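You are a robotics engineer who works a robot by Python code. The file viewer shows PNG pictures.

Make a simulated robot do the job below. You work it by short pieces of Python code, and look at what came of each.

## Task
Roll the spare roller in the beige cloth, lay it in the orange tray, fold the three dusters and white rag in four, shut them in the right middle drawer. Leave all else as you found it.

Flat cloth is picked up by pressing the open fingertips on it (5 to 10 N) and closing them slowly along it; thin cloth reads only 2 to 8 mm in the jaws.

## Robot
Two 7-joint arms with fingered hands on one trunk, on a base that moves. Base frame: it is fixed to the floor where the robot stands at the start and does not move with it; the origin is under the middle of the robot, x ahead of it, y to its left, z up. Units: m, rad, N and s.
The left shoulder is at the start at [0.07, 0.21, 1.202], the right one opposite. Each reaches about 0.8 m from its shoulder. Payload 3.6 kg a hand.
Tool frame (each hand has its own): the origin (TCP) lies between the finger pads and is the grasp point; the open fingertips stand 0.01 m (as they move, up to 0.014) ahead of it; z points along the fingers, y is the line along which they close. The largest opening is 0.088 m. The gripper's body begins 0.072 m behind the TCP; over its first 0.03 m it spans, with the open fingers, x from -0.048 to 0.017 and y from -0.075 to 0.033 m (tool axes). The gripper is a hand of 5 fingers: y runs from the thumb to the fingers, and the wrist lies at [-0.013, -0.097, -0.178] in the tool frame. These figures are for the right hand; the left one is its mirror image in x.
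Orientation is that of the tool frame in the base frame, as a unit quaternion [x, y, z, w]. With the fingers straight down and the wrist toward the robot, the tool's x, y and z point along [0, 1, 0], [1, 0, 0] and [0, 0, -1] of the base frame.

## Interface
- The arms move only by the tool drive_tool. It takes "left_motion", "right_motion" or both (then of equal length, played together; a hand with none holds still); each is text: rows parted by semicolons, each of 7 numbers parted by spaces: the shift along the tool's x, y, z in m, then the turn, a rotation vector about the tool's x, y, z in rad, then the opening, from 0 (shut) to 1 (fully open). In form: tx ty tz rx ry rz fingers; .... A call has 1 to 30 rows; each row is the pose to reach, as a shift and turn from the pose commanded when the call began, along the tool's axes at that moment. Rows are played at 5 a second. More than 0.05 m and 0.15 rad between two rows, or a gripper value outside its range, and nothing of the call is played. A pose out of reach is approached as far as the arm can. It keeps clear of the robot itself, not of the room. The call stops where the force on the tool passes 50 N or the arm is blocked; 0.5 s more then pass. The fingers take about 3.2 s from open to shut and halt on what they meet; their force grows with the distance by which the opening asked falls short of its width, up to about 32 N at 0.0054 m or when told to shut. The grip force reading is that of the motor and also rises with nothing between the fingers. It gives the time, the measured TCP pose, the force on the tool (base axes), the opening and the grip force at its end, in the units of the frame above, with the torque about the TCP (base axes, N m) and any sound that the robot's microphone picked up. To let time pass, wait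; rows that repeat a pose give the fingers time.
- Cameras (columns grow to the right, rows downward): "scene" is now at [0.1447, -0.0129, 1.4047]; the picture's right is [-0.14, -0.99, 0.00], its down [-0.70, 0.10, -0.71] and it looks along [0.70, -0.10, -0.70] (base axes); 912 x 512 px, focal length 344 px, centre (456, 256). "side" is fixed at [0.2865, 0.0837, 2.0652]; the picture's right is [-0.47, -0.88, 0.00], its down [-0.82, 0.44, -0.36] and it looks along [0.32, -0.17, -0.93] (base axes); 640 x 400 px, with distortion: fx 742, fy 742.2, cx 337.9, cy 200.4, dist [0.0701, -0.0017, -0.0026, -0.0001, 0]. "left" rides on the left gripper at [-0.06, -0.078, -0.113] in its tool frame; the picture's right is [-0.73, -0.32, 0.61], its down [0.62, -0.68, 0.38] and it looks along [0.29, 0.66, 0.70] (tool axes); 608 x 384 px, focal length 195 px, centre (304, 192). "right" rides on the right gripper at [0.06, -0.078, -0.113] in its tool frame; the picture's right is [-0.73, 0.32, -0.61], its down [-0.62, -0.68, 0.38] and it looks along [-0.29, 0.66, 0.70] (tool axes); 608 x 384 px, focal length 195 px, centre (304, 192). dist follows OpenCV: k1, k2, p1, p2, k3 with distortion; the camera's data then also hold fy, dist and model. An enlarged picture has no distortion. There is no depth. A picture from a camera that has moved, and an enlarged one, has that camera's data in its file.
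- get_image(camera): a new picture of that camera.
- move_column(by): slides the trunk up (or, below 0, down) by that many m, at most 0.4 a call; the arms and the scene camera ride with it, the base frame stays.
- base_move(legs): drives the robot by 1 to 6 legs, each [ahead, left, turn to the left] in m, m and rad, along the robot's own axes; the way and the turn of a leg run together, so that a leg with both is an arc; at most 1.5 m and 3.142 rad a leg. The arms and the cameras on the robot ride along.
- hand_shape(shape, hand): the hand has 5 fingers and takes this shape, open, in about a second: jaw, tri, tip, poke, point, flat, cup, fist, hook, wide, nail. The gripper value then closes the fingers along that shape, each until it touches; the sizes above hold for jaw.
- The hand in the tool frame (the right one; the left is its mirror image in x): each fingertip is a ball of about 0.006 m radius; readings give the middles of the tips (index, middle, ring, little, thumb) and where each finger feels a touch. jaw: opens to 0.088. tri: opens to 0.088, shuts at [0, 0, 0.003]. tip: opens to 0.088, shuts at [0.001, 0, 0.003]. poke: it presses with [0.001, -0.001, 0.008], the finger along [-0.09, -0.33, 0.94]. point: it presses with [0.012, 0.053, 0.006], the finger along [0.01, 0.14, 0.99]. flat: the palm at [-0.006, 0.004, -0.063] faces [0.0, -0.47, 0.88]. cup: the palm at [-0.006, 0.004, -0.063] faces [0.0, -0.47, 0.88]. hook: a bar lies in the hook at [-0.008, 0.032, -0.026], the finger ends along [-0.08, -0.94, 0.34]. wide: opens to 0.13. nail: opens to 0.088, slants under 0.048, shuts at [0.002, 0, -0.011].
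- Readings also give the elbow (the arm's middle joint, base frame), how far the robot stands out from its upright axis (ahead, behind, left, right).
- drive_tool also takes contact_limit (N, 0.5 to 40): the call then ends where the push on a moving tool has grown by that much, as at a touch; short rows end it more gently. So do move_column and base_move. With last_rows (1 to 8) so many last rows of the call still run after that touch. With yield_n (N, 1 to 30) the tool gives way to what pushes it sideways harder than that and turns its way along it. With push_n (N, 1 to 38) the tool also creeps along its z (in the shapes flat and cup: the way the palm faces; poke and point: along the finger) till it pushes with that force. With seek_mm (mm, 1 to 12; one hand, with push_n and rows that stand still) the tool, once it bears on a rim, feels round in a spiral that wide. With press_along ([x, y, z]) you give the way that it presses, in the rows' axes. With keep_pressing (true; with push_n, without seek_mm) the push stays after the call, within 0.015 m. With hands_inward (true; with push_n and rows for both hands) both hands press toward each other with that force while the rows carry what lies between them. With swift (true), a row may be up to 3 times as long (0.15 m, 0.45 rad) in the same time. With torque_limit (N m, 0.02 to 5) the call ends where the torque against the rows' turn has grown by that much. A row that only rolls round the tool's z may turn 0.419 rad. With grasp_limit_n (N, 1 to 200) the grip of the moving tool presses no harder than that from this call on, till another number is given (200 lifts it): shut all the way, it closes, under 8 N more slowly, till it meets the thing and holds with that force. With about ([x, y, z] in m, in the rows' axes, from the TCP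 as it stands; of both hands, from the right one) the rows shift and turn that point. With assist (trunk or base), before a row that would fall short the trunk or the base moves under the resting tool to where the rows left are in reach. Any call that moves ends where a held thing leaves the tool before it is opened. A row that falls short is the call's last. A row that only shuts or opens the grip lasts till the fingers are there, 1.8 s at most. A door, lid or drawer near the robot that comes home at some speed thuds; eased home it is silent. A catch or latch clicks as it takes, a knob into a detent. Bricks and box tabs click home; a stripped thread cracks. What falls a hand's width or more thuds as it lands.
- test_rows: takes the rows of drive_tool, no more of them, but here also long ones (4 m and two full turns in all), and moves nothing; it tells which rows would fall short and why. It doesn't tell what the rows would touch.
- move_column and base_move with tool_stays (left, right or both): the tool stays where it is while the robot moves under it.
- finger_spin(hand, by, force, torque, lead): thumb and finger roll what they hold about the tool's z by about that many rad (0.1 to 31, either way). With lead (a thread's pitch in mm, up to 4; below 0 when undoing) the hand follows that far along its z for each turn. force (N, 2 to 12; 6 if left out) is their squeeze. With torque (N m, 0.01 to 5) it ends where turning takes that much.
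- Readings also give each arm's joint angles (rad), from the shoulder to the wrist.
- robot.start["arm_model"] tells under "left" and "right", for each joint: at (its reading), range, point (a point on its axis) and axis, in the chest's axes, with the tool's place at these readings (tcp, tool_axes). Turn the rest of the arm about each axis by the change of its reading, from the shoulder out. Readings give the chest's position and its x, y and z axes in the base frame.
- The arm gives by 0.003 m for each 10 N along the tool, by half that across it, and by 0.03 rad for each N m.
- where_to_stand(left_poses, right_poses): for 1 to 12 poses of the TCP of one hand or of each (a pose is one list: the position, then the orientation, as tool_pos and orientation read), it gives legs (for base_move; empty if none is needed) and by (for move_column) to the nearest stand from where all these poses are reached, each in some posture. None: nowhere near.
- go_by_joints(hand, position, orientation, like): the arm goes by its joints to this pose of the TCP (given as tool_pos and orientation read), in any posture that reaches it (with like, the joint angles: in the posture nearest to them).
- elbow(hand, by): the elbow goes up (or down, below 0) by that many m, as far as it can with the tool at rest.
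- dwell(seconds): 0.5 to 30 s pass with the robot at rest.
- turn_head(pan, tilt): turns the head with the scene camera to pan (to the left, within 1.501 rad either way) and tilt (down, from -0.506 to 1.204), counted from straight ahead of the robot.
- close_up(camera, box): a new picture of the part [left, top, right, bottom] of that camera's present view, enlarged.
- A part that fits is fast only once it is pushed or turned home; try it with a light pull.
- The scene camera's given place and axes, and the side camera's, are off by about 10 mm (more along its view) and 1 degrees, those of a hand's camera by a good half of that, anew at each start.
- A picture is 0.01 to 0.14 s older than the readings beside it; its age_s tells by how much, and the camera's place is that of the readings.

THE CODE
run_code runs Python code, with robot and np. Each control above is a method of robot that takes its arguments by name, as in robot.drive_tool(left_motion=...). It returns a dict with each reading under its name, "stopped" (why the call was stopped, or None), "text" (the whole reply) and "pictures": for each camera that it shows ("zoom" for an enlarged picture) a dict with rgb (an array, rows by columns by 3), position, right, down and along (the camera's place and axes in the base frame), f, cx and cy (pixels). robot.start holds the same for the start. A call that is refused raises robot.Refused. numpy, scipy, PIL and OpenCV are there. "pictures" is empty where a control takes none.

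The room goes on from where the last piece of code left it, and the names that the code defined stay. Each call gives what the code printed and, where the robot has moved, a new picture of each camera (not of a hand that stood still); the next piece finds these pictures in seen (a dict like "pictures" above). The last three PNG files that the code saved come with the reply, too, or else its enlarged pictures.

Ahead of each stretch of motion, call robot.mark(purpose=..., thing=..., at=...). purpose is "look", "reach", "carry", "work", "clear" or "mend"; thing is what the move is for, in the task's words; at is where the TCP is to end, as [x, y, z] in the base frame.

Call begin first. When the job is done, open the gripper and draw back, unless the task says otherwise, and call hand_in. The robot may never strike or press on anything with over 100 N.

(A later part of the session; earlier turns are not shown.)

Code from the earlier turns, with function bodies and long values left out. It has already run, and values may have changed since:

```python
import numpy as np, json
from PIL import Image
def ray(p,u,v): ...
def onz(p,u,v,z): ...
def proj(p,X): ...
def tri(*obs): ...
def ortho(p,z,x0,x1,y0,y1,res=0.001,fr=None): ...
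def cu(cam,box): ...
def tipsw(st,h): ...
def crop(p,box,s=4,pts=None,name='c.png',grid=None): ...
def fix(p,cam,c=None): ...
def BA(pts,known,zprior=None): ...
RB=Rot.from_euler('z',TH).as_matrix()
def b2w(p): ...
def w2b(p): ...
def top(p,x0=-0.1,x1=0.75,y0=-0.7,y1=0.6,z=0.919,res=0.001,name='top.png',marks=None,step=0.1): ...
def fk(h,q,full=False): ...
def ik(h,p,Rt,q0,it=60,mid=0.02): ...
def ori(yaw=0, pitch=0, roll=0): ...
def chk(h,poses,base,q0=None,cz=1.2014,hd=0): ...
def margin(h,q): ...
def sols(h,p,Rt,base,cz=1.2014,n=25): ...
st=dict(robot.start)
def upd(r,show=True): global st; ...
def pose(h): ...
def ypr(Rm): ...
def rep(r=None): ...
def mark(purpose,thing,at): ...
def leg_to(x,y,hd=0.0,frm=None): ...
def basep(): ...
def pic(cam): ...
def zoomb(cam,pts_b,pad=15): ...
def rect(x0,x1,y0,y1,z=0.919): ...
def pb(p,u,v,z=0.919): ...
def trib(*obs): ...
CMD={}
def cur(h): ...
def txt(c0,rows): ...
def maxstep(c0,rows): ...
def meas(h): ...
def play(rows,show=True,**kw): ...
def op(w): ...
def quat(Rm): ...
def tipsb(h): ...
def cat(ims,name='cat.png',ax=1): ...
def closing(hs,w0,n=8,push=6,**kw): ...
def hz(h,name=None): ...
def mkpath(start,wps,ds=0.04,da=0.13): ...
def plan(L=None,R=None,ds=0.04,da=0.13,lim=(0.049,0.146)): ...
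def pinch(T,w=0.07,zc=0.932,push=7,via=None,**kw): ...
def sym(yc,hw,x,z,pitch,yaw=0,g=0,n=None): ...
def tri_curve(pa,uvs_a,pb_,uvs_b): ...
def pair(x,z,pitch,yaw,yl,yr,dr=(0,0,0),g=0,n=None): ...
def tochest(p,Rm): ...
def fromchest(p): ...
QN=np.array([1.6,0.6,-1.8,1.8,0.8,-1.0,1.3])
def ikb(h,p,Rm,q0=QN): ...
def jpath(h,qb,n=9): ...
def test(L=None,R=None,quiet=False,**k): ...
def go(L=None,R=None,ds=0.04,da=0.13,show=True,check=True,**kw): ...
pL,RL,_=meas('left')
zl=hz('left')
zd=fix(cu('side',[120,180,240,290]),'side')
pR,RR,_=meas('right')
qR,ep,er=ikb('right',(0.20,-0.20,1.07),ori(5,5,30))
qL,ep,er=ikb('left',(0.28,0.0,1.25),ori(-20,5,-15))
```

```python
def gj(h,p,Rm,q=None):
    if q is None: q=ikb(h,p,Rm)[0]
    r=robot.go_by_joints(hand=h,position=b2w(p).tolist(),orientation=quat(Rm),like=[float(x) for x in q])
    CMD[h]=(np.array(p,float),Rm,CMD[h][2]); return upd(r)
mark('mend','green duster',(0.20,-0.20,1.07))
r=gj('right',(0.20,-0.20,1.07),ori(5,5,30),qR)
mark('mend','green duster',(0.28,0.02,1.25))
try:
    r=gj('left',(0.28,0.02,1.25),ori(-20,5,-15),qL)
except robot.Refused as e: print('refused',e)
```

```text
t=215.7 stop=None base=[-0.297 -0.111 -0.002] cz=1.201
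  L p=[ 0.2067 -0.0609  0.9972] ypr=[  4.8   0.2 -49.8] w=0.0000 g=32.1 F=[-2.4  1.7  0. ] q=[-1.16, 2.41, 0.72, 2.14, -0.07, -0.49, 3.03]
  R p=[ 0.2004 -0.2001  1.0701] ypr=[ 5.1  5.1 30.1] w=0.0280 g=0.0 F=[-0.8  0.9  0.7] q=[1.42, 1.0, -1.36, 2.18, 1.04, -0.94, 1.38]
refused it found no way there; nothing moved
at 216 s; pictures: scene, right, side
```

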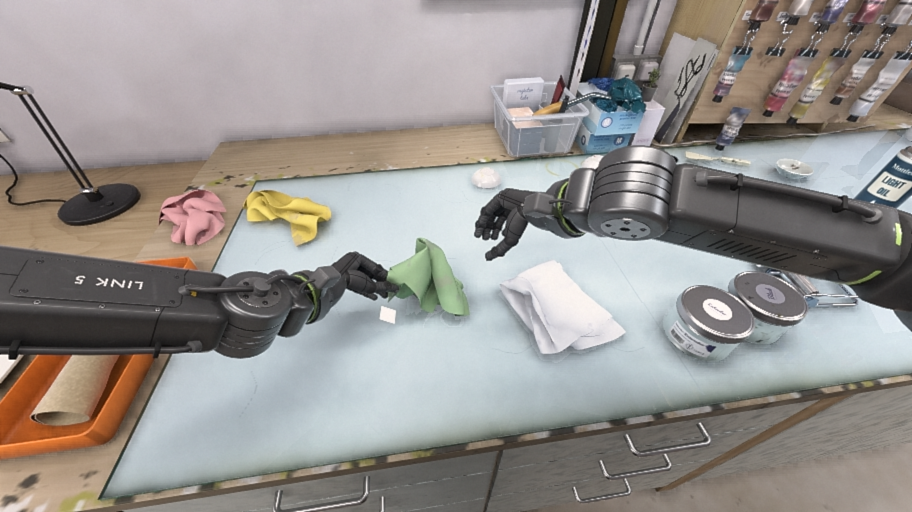

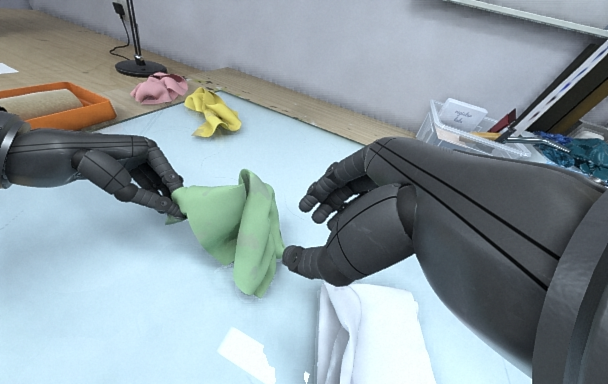

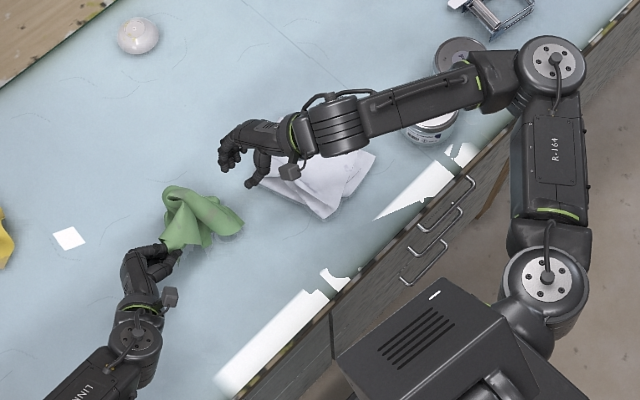

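```python
mark('mend','green duster',(0.15,0.16,1.12))
WL=[((0.19,0.02,1.03),ori(-10,4,-38),0),((0.15,0.16,1.12),ori(-30,10,-15),0)]
r=go(WL,ds=0.03)
qL,ep,er=ikb('left',(0.27,0.03,1.25),ori(-25,5,-10)); print(qL,ep,er); jpath('left',qL)
```

```text
t=218.0 stop=None base=[-0.297 -0.11  -0.002] cz=1.201
  L p=[0.1499 0.16   1.1215] ypr=[-30.    9.8 -14.7] w=0.0000 g=32.3 F=[-0.5  0.1 -0.5] q=[-0.05, 2.26, -0.15, 2.09, -0.14, 0.44, 2.35]
  R p=[ 0.2007 -0.1996  1.0702] ypr=[ 5.1  5.1 30. ] w=0.0280 g=0.1 F=[-0.8  0.9  0.4] q=[1.42, 1.0, -1.36, 2.18, 1.04, -0.94, 1.38]
  | left joints allow a turn about the tool's z of: [1.396, -0.349]
[ 2.0581  0.7872 -1.5922  1.5493  1.7875 -1.1568  0.4396] 1.2644979984479583e-15 5.531863674086323e-15
0.0 tcp [0.15 0.16 1.12] cam [0.05 0.18 1.23] wrist [0.07 0.27 1.27] elb [-0.19  0.34  1.39]
0.12 tcp [0.2  0.22 1.18] cam [0.06 0.23 1.25] wrist [0.05 0.33 1.28] elb [-0.23  0.37  1.34]
0.25 tcp [0.23 0.29 1.22] cam [0.09 0.27 1.26] wrist [0.04 0.36 1.26] elb [-0.25  0.4   1.29]
0.38 tcp [0.26 0.33 1.21] cam [0.12 0.29 1.26] wrist [0.06 0.37 1.24] elb [-0.23  0.41  1.23]
0.5 tcp [0.29 0.32 1.2 ] cam [0.16 0.28 1.25] wrist [0.1  0.35 1.24] elb [-0.19  0.41  1.2 ]
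0.62 tcp [0.32 0.26 1.19] cam [0.2  0.23 1.26] wrist [0.14 0.31 1.25] elb [-0.13  0.39  1.19]
0.75 tcp [0.33 0.17 1.19] cam [0.21 0.16 1.29] wrist [0.17 0.25 1.29] elb [-0.08  0.37  1.2 ]
0.88 tcp [0.31 0.09 1.22] cam [0.21 0.09 1.32] wrist [0.19 0.19 1.35] elb [-0.04  0.34  1.25]
1.0 tcp [0.27 0.03 1.25] cam [0.17 0.03 1.36] wrist [0.19 0.12 1.41] elb [-0.02  0.3   1.31]
at 218 s; pictures: scene, left, side
```

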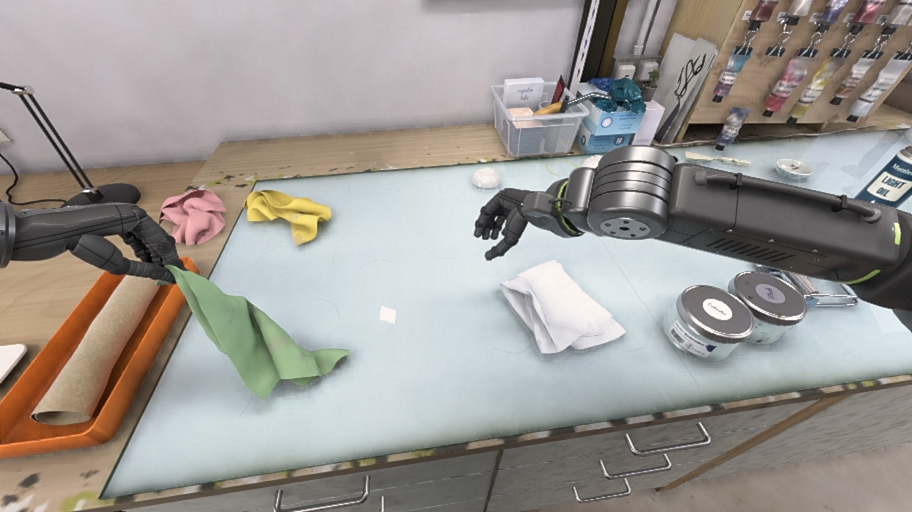

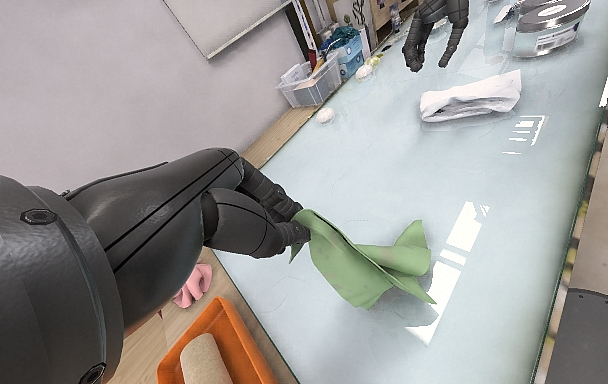

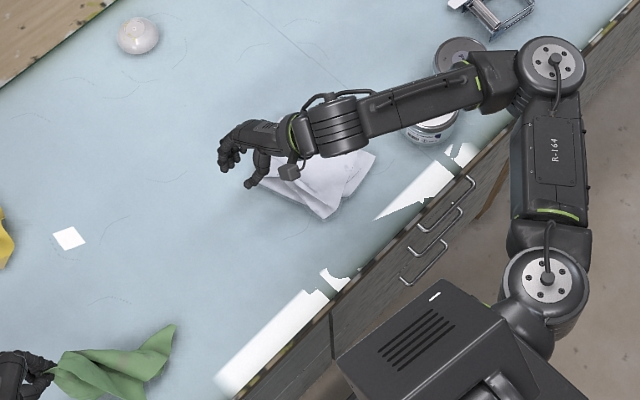

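```python
r=upd(robot.elbow(hand='left',by=-0.2)); print(w2b(st['left_elbow']))
jpath('left',qL)
```

```text
t=219.3 stop=None base=[-0.297 -0.11  -0.002] cz=1.200
  L p=[0.1503 0.1605 1.1214] ypr=[-30.    9.8 -14.7] w=0.0000 g=31.9 F=[-0.7 -0.1 -0.9] q=[-0.02, 1.92, 0.05, 2.09, -0.88, 0.63, 2.98]
  R p=[ 0.2006 -0.199   1.0704] ypr=[ 5.1  5.1 30. ] w=0.0280 g=0.1 F=[-1.   1.2  0.2] q=[1.42, 1.0, -1.36, 2.18, 1.04, -0.94, 1.38]
  | left hand out of reach, approached as far as the arm can: row 1
[-0.1981  0.3869  1.306 ]
0.0 tcp [0.15 0.16 1.12] cam [0.05 0.18 1.23] wrist [0.07 0.27 1.27] elb [-0.2   0.39  1.31]
0.12 tcp [0.19 0.17 1.19] cam [0.06 0.21 1.25] wrist [0.06 0.31 1.27] elb [-0.22  0.4   1.26]
0.25 tcp [0.23 0.21 1.24] cam [0.09 0.23 1.27] wrist [0.07 0.33 1.26] elb [-0.21  0.41  1.22]
0.38 tcp [0.27 0.24 1.27] cam [0.12 0.24 1.28] wrist [0.09 0.33 1.25] elb [-0.18  0.41  1.19]
0.5 tcp [0.32 0.25 1.27] cam [0.17 0.23 1.29] wrist [0.12 0.31 1.25] elb [-0.14  0.4   1.17]
0.62 tcp [0.35 0.21 1.25] cam [0.21 0.19 1.3 ] wrist [0.16 0.27 1.27] elb [-0.1   0.38  1.18]
0.75 tcp [0.35 0.14 1.24] cam [0.22 0.13 1.31] wrist [0.18 0.22 1.31] elb [-0.06  0.36  1.21]
0.88 tcp [0.32 0.07 1.24] cam [0.21 0.07 1.33] wrist [0.19 0.17 1.36] elb [-0.03  0.33  1.25]
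1.0 tcp [0.27 0.03 1.25] cam [0.17 0.03 1.36] wrist [0.19 0.12 1.41] elb [-0.02  0.3   1.31]
at 219 s; pictures: scene, side
```

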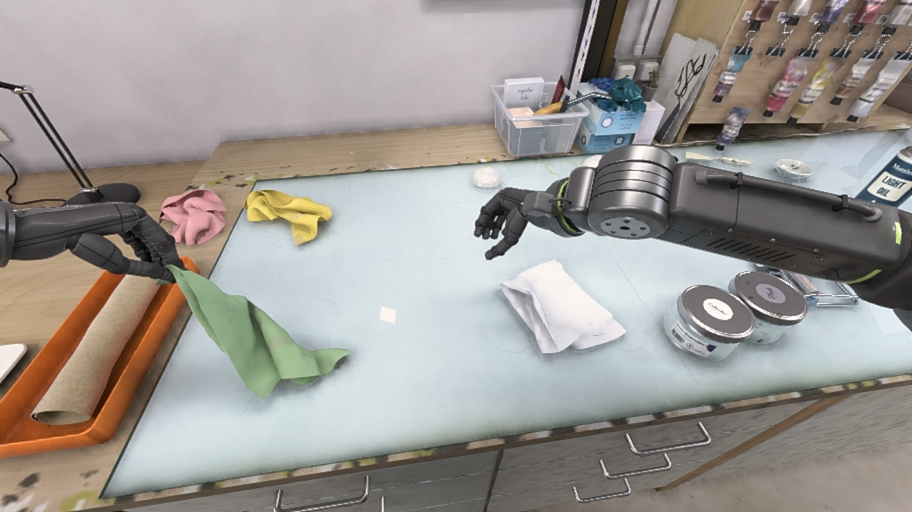

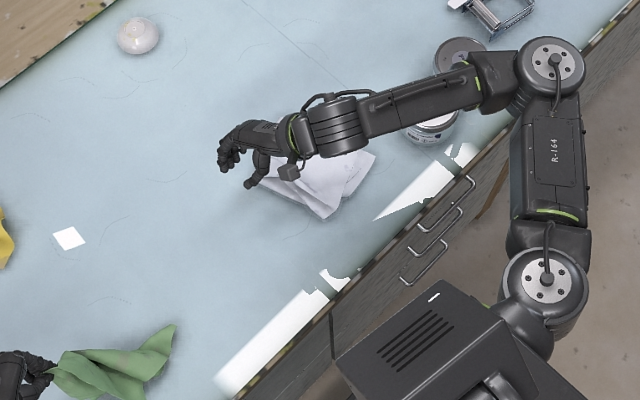

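```python
mark('mend','green duster',(0.27,0.03,1.26))
try:
    r=gj('left',(0.27,0.03,1.26),ori(-25,5,-10),qL)
except robot.Refused as e: print('refused',e)
def hangviews(cx,cy,z0=0.92,z1=1.26,rad=0.08):
    P=rect(cx-rad,cx+rad,cy-rad,cy+rad,z0)+rect(cx-rad,cx+rad,cy-rad,cy+rad,z0+0.15)+[(cx,cy,z1)]
    out={}
    for c in ['scene','side','left','right']:
        try: out[c]=zoomb(c,P,4)
        except Exception as e: print(c,e)
    Image.fromarray(out['scene']['rgb']).save('a.png'); cat([out[c] for c in ['left','right'] if c in out],'b.png'); Image.fromarray(out['side']['rgb']).save('c.png')
    return out
pic('scene'); V=hangviews(0.27,0.03)
```

```text
refused it found no way there; nothing moved
at 219 s; pictures: scene, side, a.png, b.png, c.png
```

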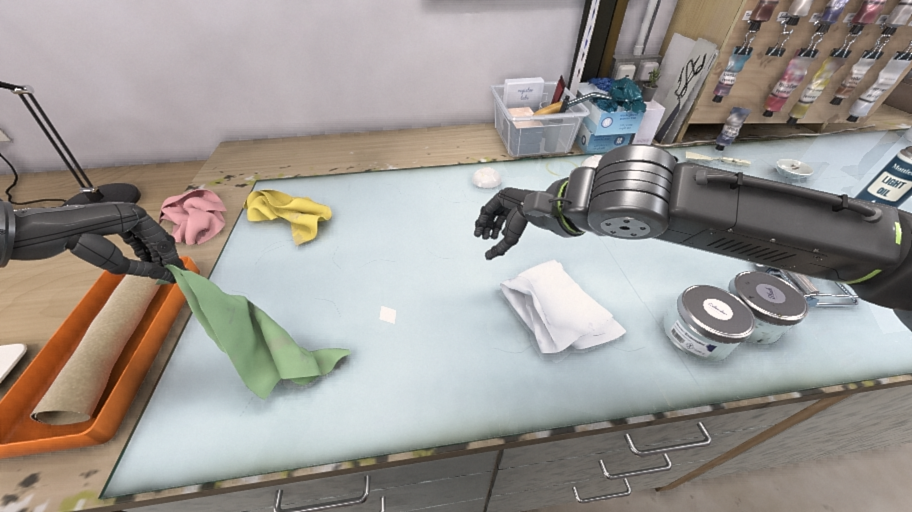

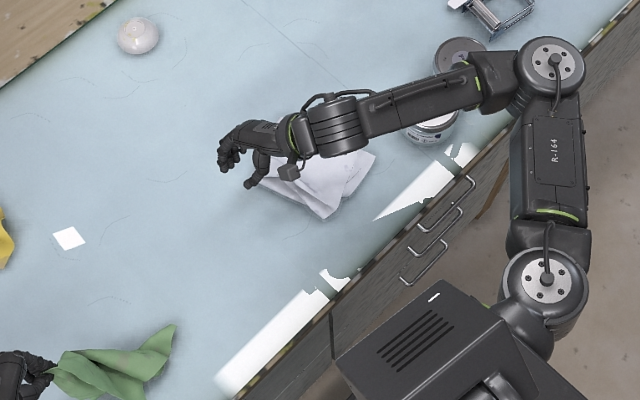

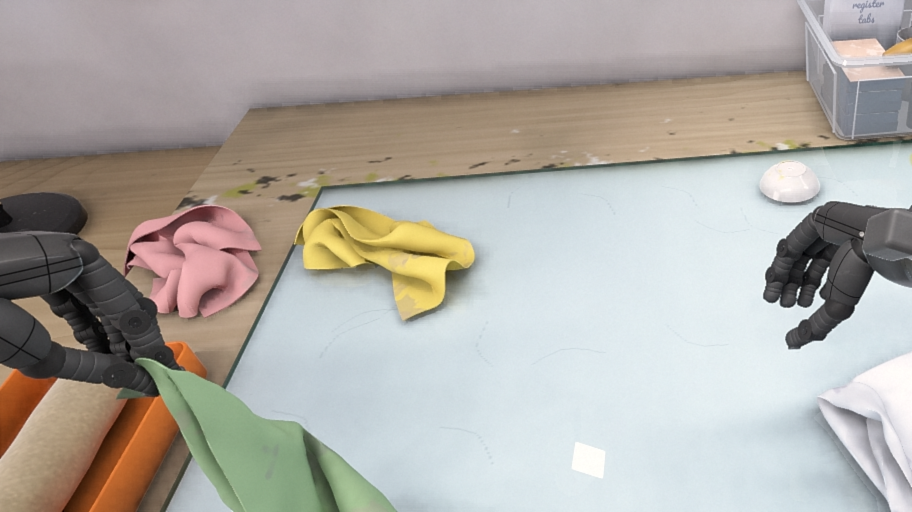

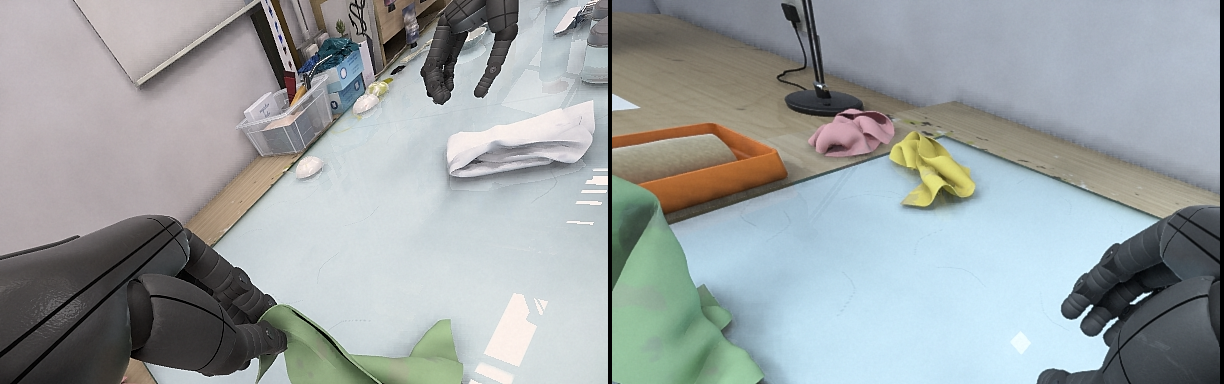

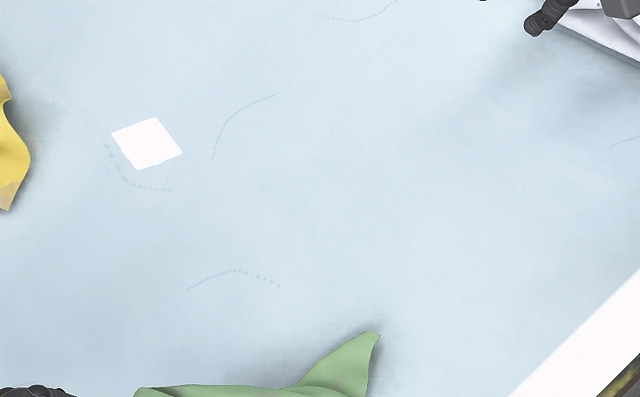

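```python
def jdev(h,qb,n=15):
    qa=np.array(st[h+'_joint angles']); T0=fk(h,qa)[0]; T1=fk(h,qb)[0]; d=T1-T0; dev=0; tilt=0; ym=-9; zm=9
    for s in np.linspace(0,1,n):
        T,Rt=fk(h,qa+(qb-qa)*s); t=np.clip((T-T0)@d/(d@d+1e-9),0,1); dev=max(dev,np.linalg.norm(T-T0-t*d)); tilt=max(tilt,np.degrees(np.arccos(-Rt[2,2])))
        pb_=fromchest(T); ym=max(ym,pb_[1]); zm=min(zm,pb_[2])
    return dev,tilt,ym,zm
res=[]
for p in [(0.2,0.15,1.2),(0.25,0.13,1.24),(0.28,0.1,1.25),(0.2,0.18,1.25),(0.3,0.15,1.25),(0.25,0.18,1.2)]:
    for o in [(-25,5,-10),(-10,15,0),(-20,25,0),(0,10,-15),(-40,10,0)]:
        for q0 in [QN,np.array([1.2,1.2,-1.0,2,1.0,-0.8,1.0])]:
            q,ep,er=ikb('left',p,ori(*o),q0)
            if ep<1e-3 and q[1]<1.45 and q[5]<-0.2: res.append((jdev('left',q),p,o,q))
res.sort(key=lambda x:x[0][0])
for x in res[:12]: print(np.round(x[0],2),x[1],x[2],x[3].round(2))
```

```text
[ 0.1  62.99  0.25  1.12] (0.25, 0.18, 1.2) (-20, 25, 0) [ 1.72  1.34 -1.34  1.96  1.39 -0.87  0.39]
[ 0.1  66.53  0.25  1.12] (0.2, 0.18, 1.25) (-20, 25, 0) [ 1.87  1.41 -1.3   2.05  1.5  -1.03  0.4 ]
[ 0.1  63.12  0.21  1.12] (0.2, 0.15, 1.2) (-20, 25, 0) [ 1.75  1.41 -1.33  2.19  1.32 -0.93  0.57]
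[ 0.1  63.66  0.25  1.12] (0.25, 0.18, 1.2) (-20, 25, 0) [ 1.49  1.32 -1.08  1.96  1.36 -0.93  0.37]
[ 0.11 66.87  0.25  1.12] (0.2, 0.18, 1.25) (-20, 25, 0) [ 1.67  1.39 -1.08  2.05  1.48 -1.07  0.4 ]
[ 0.11 63.44  0.21  1.12] (0.2, 0.15, 1.2) (-20, 25, 0) [ 1.49  1.4  -1.05  2.19  1.31 -0.98  0.55]
[ 0.11 65.34  0.26  1.12] (0.25, 0.18, 1.2) (-10, 15, 0) [ 1.92  1.23 -1.51  1.92  1.34 -1.12  0.6 ]
[ 0.11 67.23  0.23  1.12] (0.25, 0.13, 1.24) (-20, 25, 0) [ 1.87  1.2  -1.38  1.97  1.35 -0.98  0.54]
[ 0.11 65.55  0.26  1.12] (0.25, 0.18, 1.2) (-10, 15, 0) [ 1.86  1.22 -1.43  1.92  1.33 -1.14  0.59]
[ 0.12 68.87  0.26  1.12] (0.2, 0.18, 1.25) (-10, 15, 0) [ 2.13  1.28 -1.53  2.    1.46 -1.26  0.6 ]
[ 0.12 67.66  0.23  1.12] (0.25, 0.13, 1.24) (-20, 25, 0) [ 1.76  1.19 -1.25  1.97  1.33 -1.03  0.53]
[ 0.12 69.09  0.23  1.12] (0.25, 0.13, 1.24) (-10, 15, 0) [ 2.1   1.08 -1.61  1.89  1.38 -1.18  0.72]
at 219 s; pictures: none, as the robot has not moved
```

```python
mark('mend','green duster',(0.25,0.13,1.24))
ok=False
for x in [res[7],res[0]]:
    try:
        r=gj('left',x[1],ori(*x[2]),x[3]); ok=True; break
    except robot.Refused as e: print('refused',e)
```

```text
refused it found no way there; nothing moved
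refused it found no way there; nothing moved
at 219 s; pictures: scene, side
```

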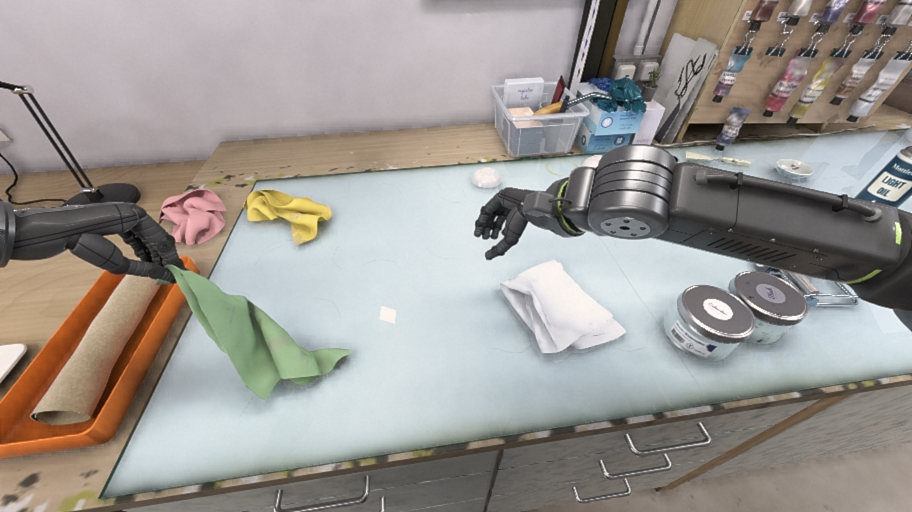

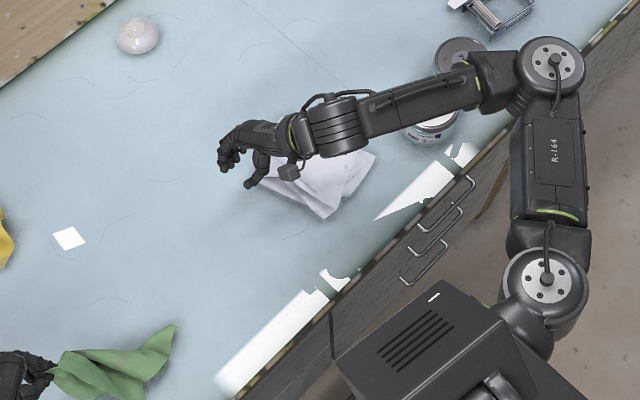

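```python
def jrows(h,qs,n=10,g=0):
    qa=np.array(st[h+'_joint angles']); out=[]; Rc=RB.T@np.array(st['chest axes']).T
    for qb in qs:
        for s in np.linspace(0,1,n+1)[1:]:
            T,Rt=fk(h,qa+(qb-qa)*s); out.append((fromchest(T),Rc@Rt,g))
        qa=qb
    return out
def traw(L=None,R=None):
    r=robot.test_rows(**{h+'_motion':txt(meas(h),[w[:3] for w in rw]) for h,rw in (('left',L),('right',R)) if rw}); print(' | '.join(l for l in r['text'].split('\n') if 'fingertips' not in l))
later=[(np.array([0.22,0.055,1.2]),ori(-15,8),0),(np.array([0.105,0.085,1.185]),ori(-22,0),0),(np.array([0.33,0.085,1.02]),ori(-18,-5),0),(np.array([0.143,0.091,0.944]),ori(-32,36),0)]
print('direct'); traw([(np.array([0.27,0.03,1.26]),ori(-25,5,-10),0)]+later)
print('joint like'); traw(jrows('left',[res[7][3]])+[(np.array([0.27,0.03,1.26]),ori(-25,5,-10),0)]+later)
print('pitch'); traw([(np.array([0.25,0.13,1.2]),ori(-10,35,0),0),(np.array([0.27,0.03,1.26]),ori(-15,20,0),0)]+later)
```

```text
direct
left hand would fall short: row 1, 2, 3, 4, 5 (row 1: joint 2, 7 at its end (1 is at the shoulder); short by 0.046 m and 0.035 rad; another posture of the arm reaches the last pose; with assist the robot looks for a place from which the rows are in reach)
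joint like
every row is in reach
pitch
every row is in reach
at 219 s; pictures: scene, side
```

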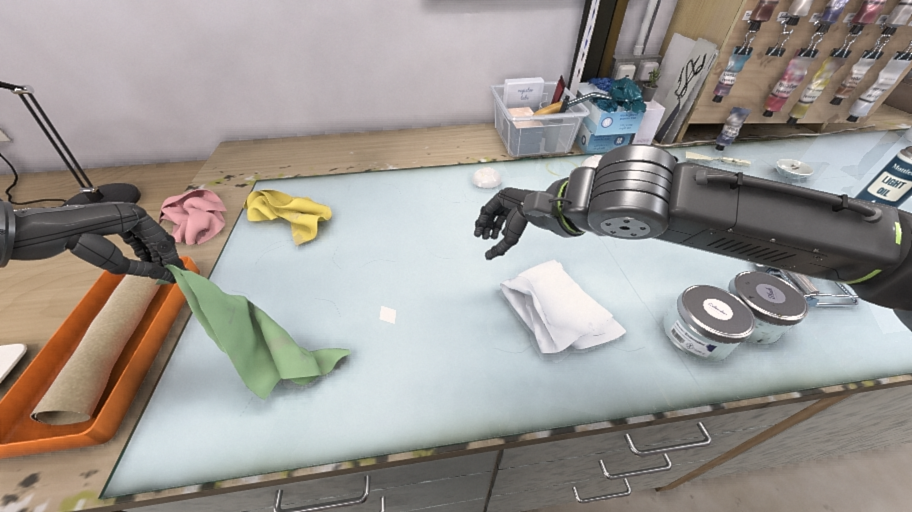

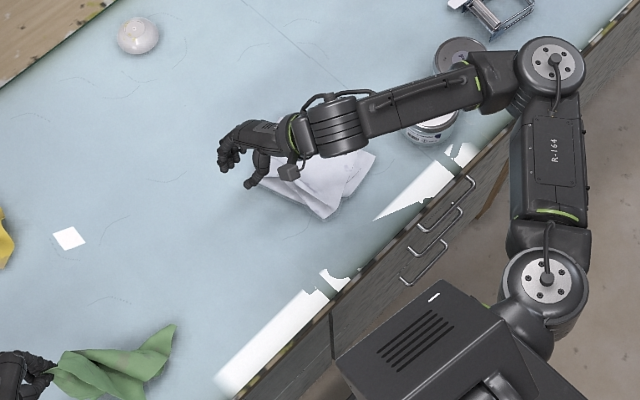

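```python
mark('mend','green duster',(0.27,0.03,1.26))
r=go([((0.25,0.13,1.2),ori(-10,35,0),0),((0.27,0.03,1.26),ori(-15,20,0),0)],ds=0.025,da=0.1)
pic('scene'); V=hangviews(0.27,0.03)
```

```text
t=222.3 stop=None base=[-0.297 -0.111 -0.002] cz=1.201
  L p=[0.2693 0.0283 1.2601] ypr=[-15.1  20.    0.1] w=0.0000 g=32.5 F=[-0.2 -0.8 -0.8] q=[-0.38, 2.56, 0.63, 1.87, 1.65, -0.53, 0.97]
  R p=[ 0.2002 -0.2001  1.0704] ypr=[ 5.1  5.1 30.1] w=0.0280 g=0.1 F=[-0.8  1.1  0.4] q=[1.42, 1.0, -1.36, 2.18, 1.04, -0.94, 1.38]
  | left joints allow a turn about the tool's z of: [1.571, -0.698]
at 223 s; pictures: scene, left, side, a.png, b.png, c.png
```

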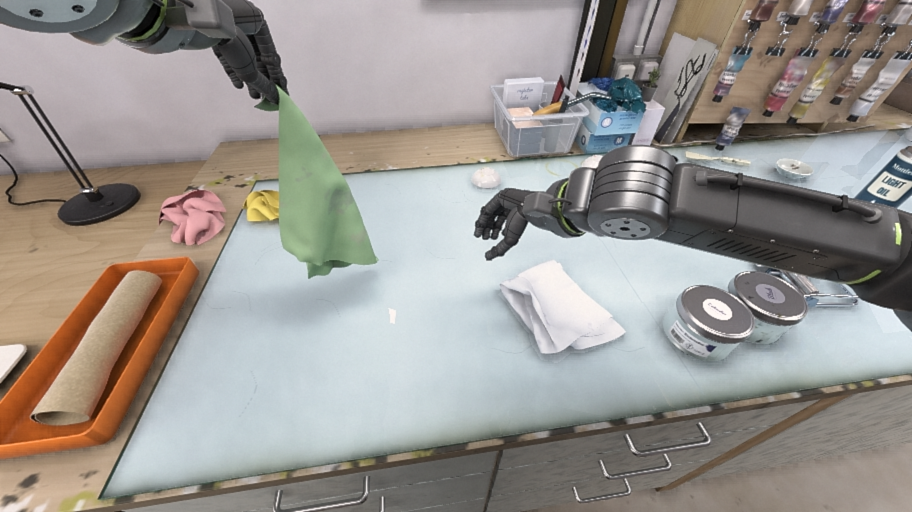

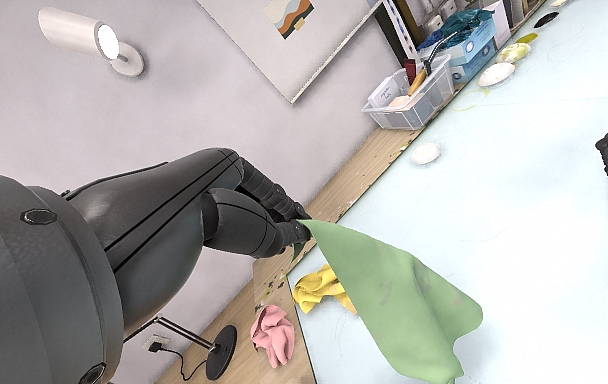

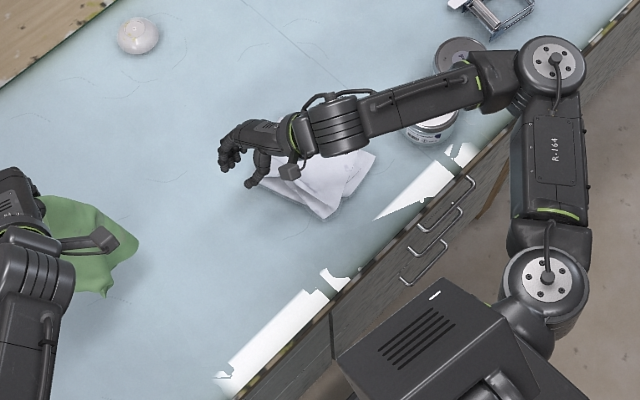

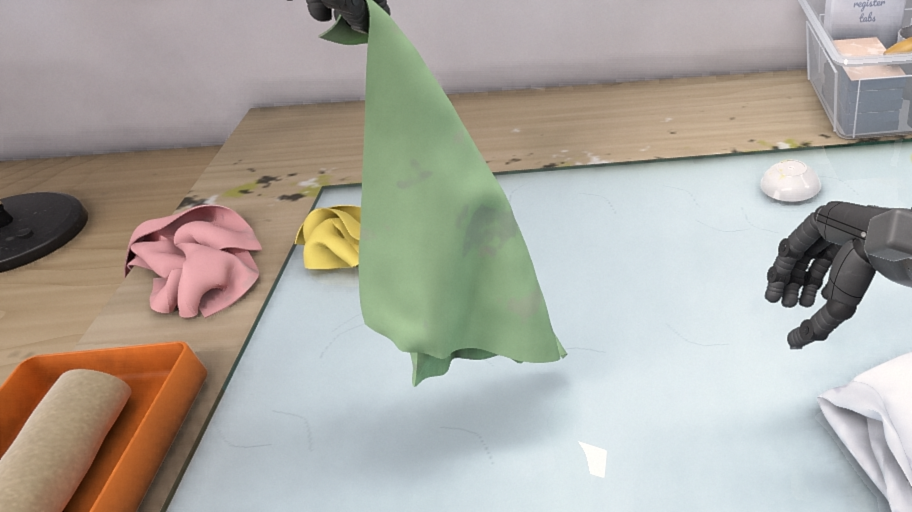

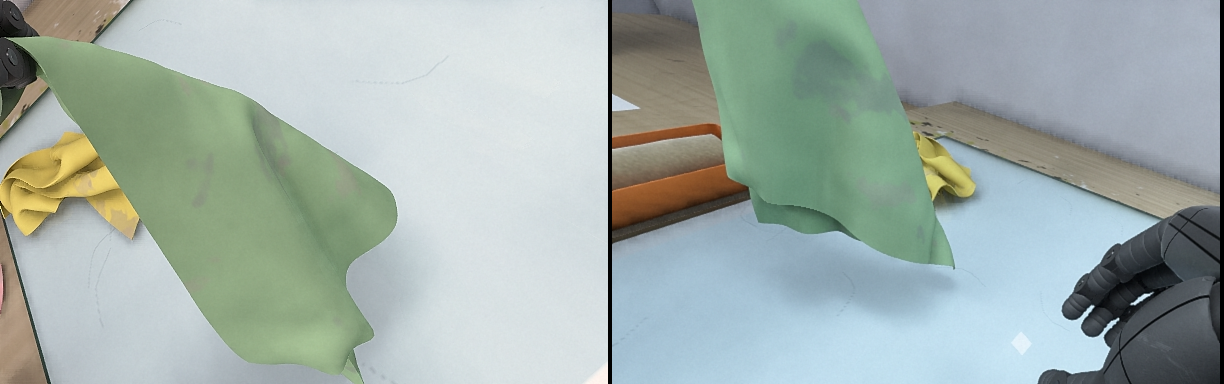

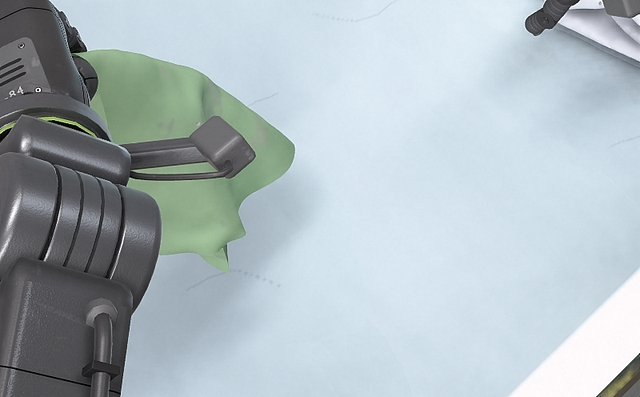

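```python
rep()
V=hangviews(0.27,0.03)
print(V.keys())
```

```text
t=222.3 stop=None base=[-0.297 -0.111 -0.002] cz=1.201
  L p=[0.2693 0.0283 1.2601] ypr=[-15.1  20.    0.1] w=0.0000 g=32.5 F=[-0.2 -0.8 -0.8] q=[-0.38, 2.56, 0.63, 1.87, 1.65, -0.53, 0.97]
  R p=[ 0.2002 -0.2001  1.0704] ypr=[ 5.1  5.1 30.1] w=0.0280 g=0.1 F=[-0.8  1.1  0.4] q=[1.42, 1.0, -1.36, 2.18, 1.04, -0.94, 1.38]
dict_keys(['scene', 'side', 'left', 'right'])
at 226 s; pictures: a.png, b.png, c.png
```

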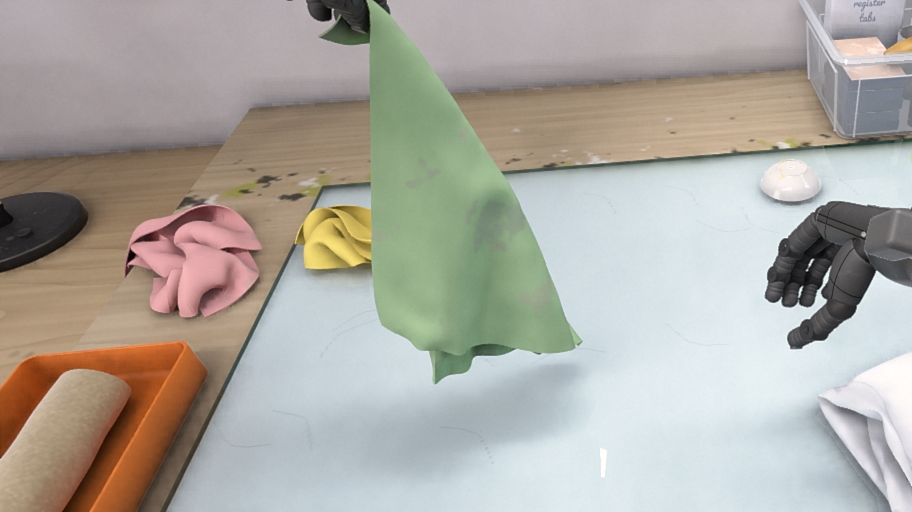

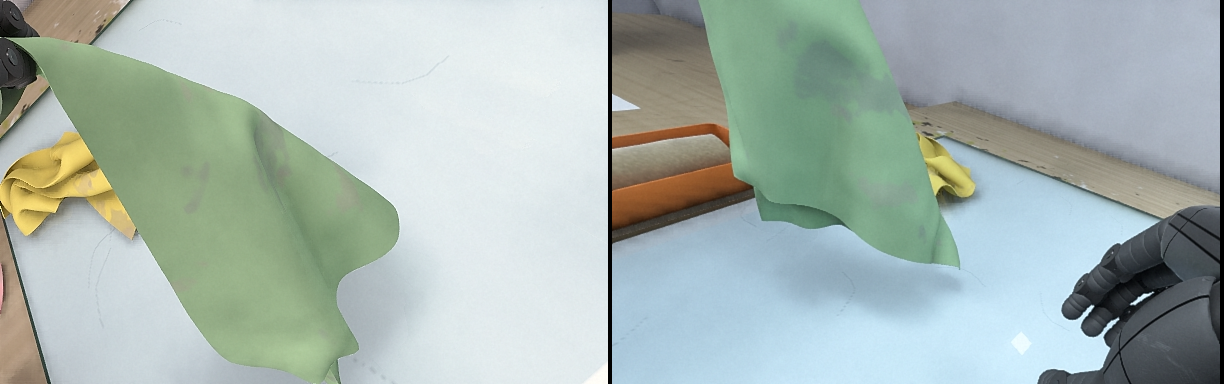

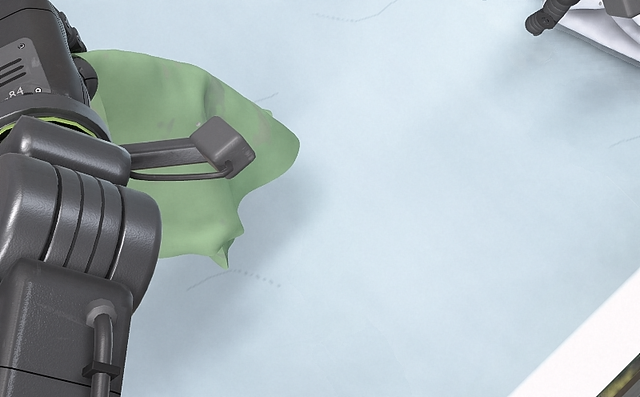

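```python
upd(robot.dwell(seconds=5))
V=hangviews(0.27,0.02,rad=0.1)
```

```text
t=230.9 stop=None base=[-0.297 -0.111 -0.002] cz=1.201
  L p=[0.2696 0.0286 1.2598] ypr=[-15.1  20.1   0. ] w=0.0000 g=32.1 F=[-0.3 -0.5 -0.7] q=[-0.38, 2.56, 0.63, 1.87, 1.64, -0.53, 0.97]
  R p=[ 0.2004 -0.2001  1.0703] ypr=[ 5.1  5.1 30.1] w=0.0280 g=0.1 F=[-1.   1.1  0.6] q=[1.42, 1.0, -1.36, 2.18, 1.04, -0.94, 1.38]
  | left_mean force: [-0.15, -0.72, -0.8] | right_mean force: [-1.22, 0.65, 0.59]
at 231 s; pictures: scene, side, a.png, b.png, c.png
```

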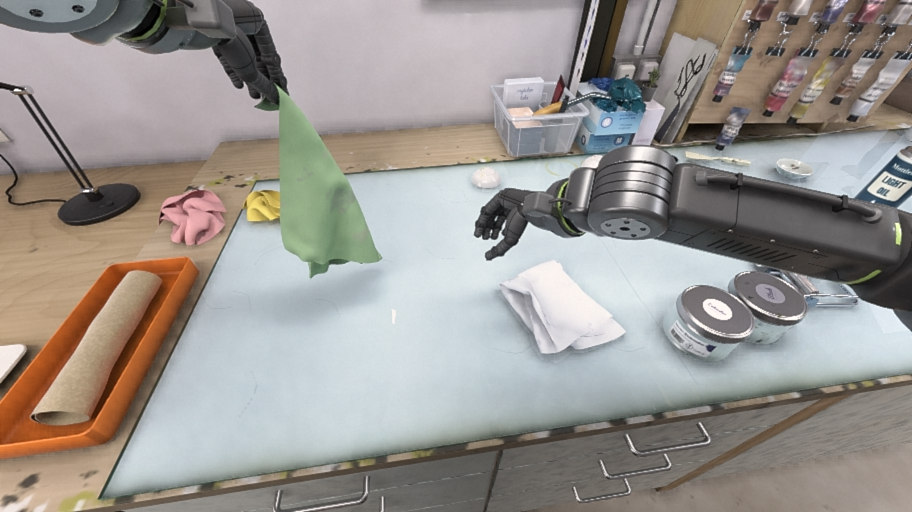

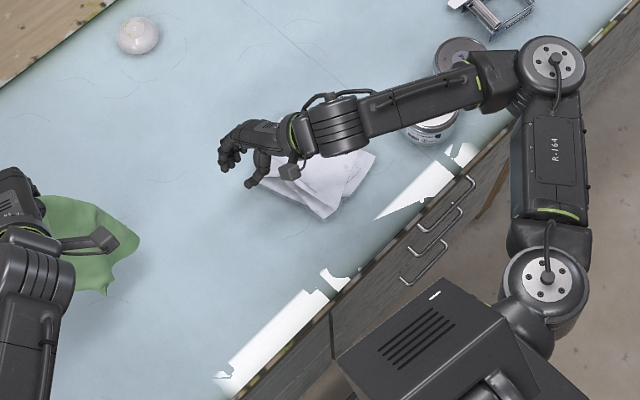

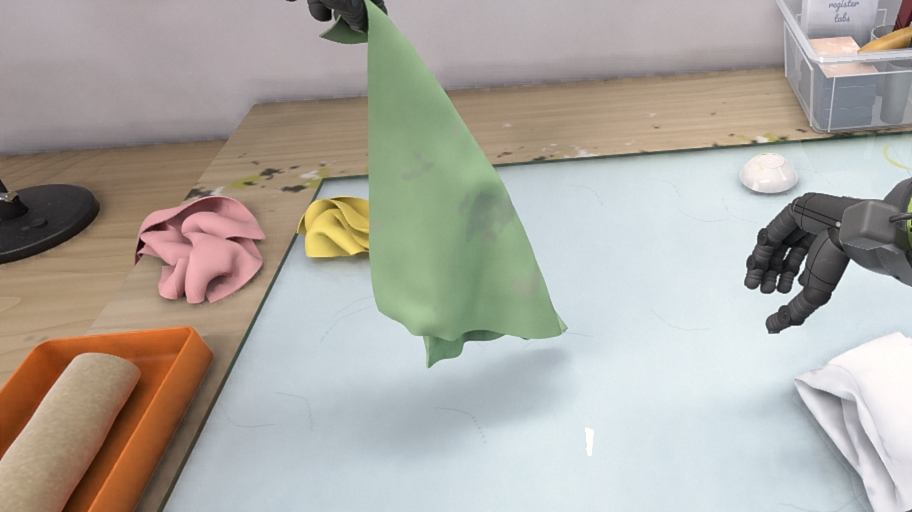

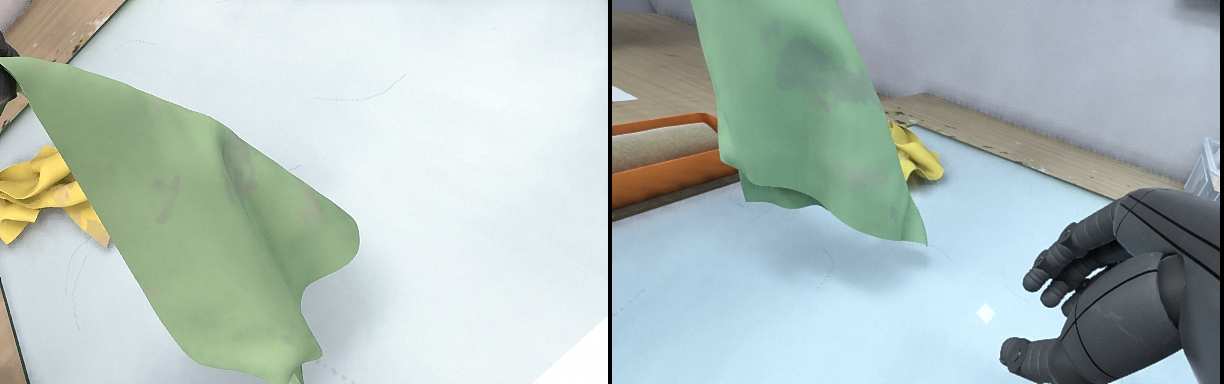

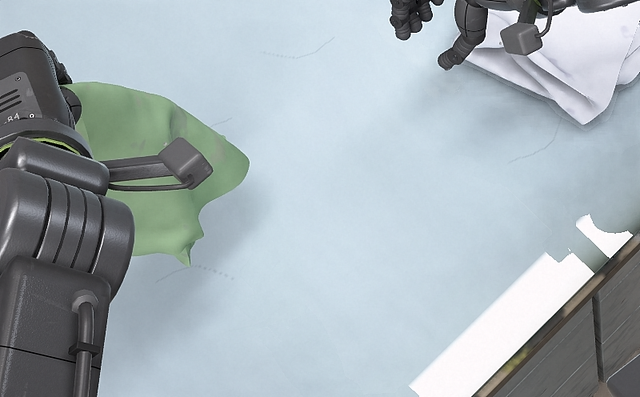

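```python
C,e=trib((V['scene'],567,328),(V['right'],315,245)); print(C,e,np.linalg.norm(C-meas('left')[0]))
B,e=trib((V['scene'],428,367),(V['right'],134,201)); print(B,e,np.linalg.norm(B-meas('left')[0]))
print(proj(V['side'],b2w(np.array([C,B]))))
P=[C+np.array(d) for d in [(-.05,-.04,-.03),(.05,.07,.08),(-.05,.07,-.03),(.05,-.04,.08)]]
Z={c:zoomb(c,P,3) for c in ['scene','side','left','right']}
Image.fromarray(Z['scene']['rgb']).save('a.png'); cat([Z['left'],Z['right']],'b.png'); Image.fromarray(Z['side']['rgb']).save('c.png')
for c in Z: print(c,proj(Z[c],b2w(np.array([C]))))
```

```text
[ 0.3126 -0.0376  0.9538] [0.0005, 0.0005] 0.31595779379926703
[0.2135 0.0527 1.0257] [0.0, 0.0] 0.24190993529656918
[[221.853  136.6128]
 [189.6083 266.6143]]
scene [[516.3641 303.6377]]
side [[367.3508 198.2511]]
left [[324.6094 179.3644]]
right [[327.8967 238.6089]]
at 231 s; pictures: a.png, b.png, c.png
```

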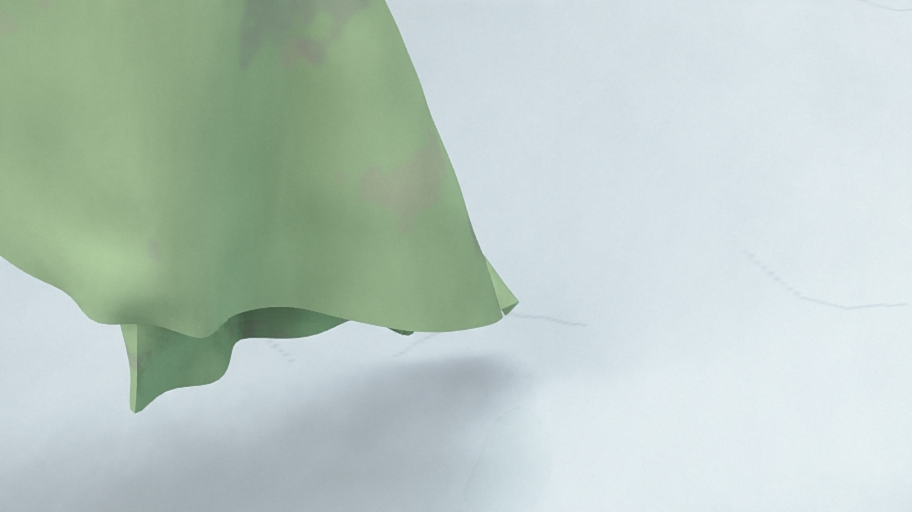

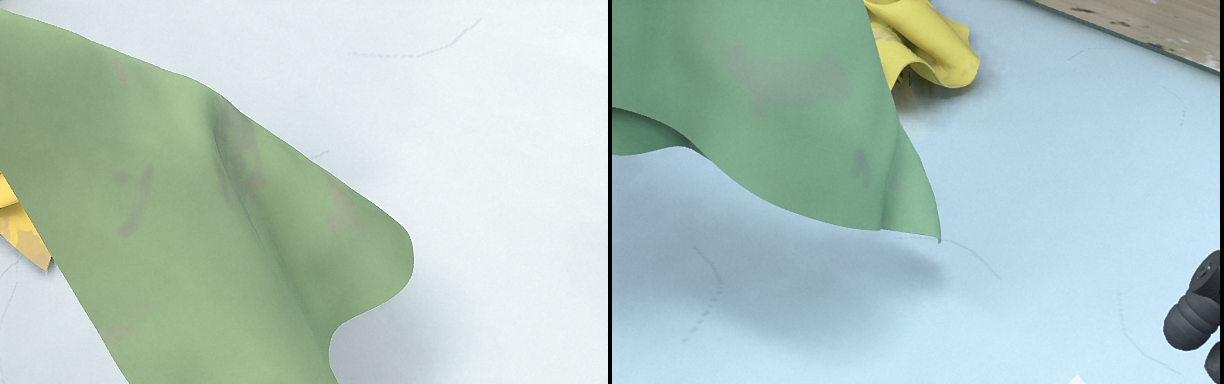

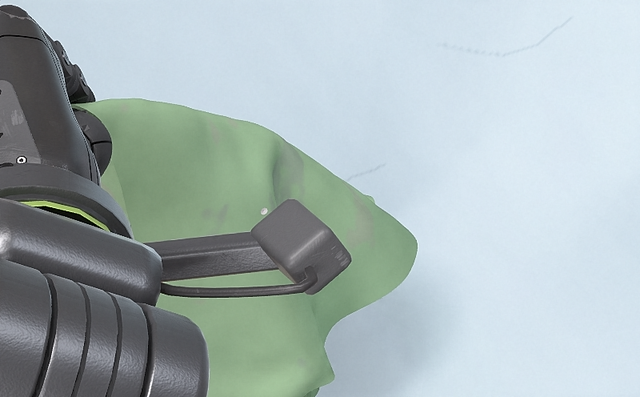

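```python
P=[B+np.array(d) for d in [(-.03,-.05,-.03),(.06,.05,.09),(-.03,.05,-.03),(.06,-.05,.09)]]
Z={c:zoomb(c,P,3) for c in ['scene','side','left','right']}
Image.fromarray(Z['scene']['rgb']).save('a.png'); cat([Z['left'],Z['right']],'b.png'); Image.fromarray(Z['side']['rgb']).save('c.png')
for c in Z: print(c,proj(Z[c],b2w(np.array([B]))))
```

```text
scene [[483.4121 354.4178]]
side [[340.6023 244.1218]]
left [[352.1936 410.0347]]
right [[215.2187 260.3804]]
at 231 s; pictures: a.png, b.png, c.png
```

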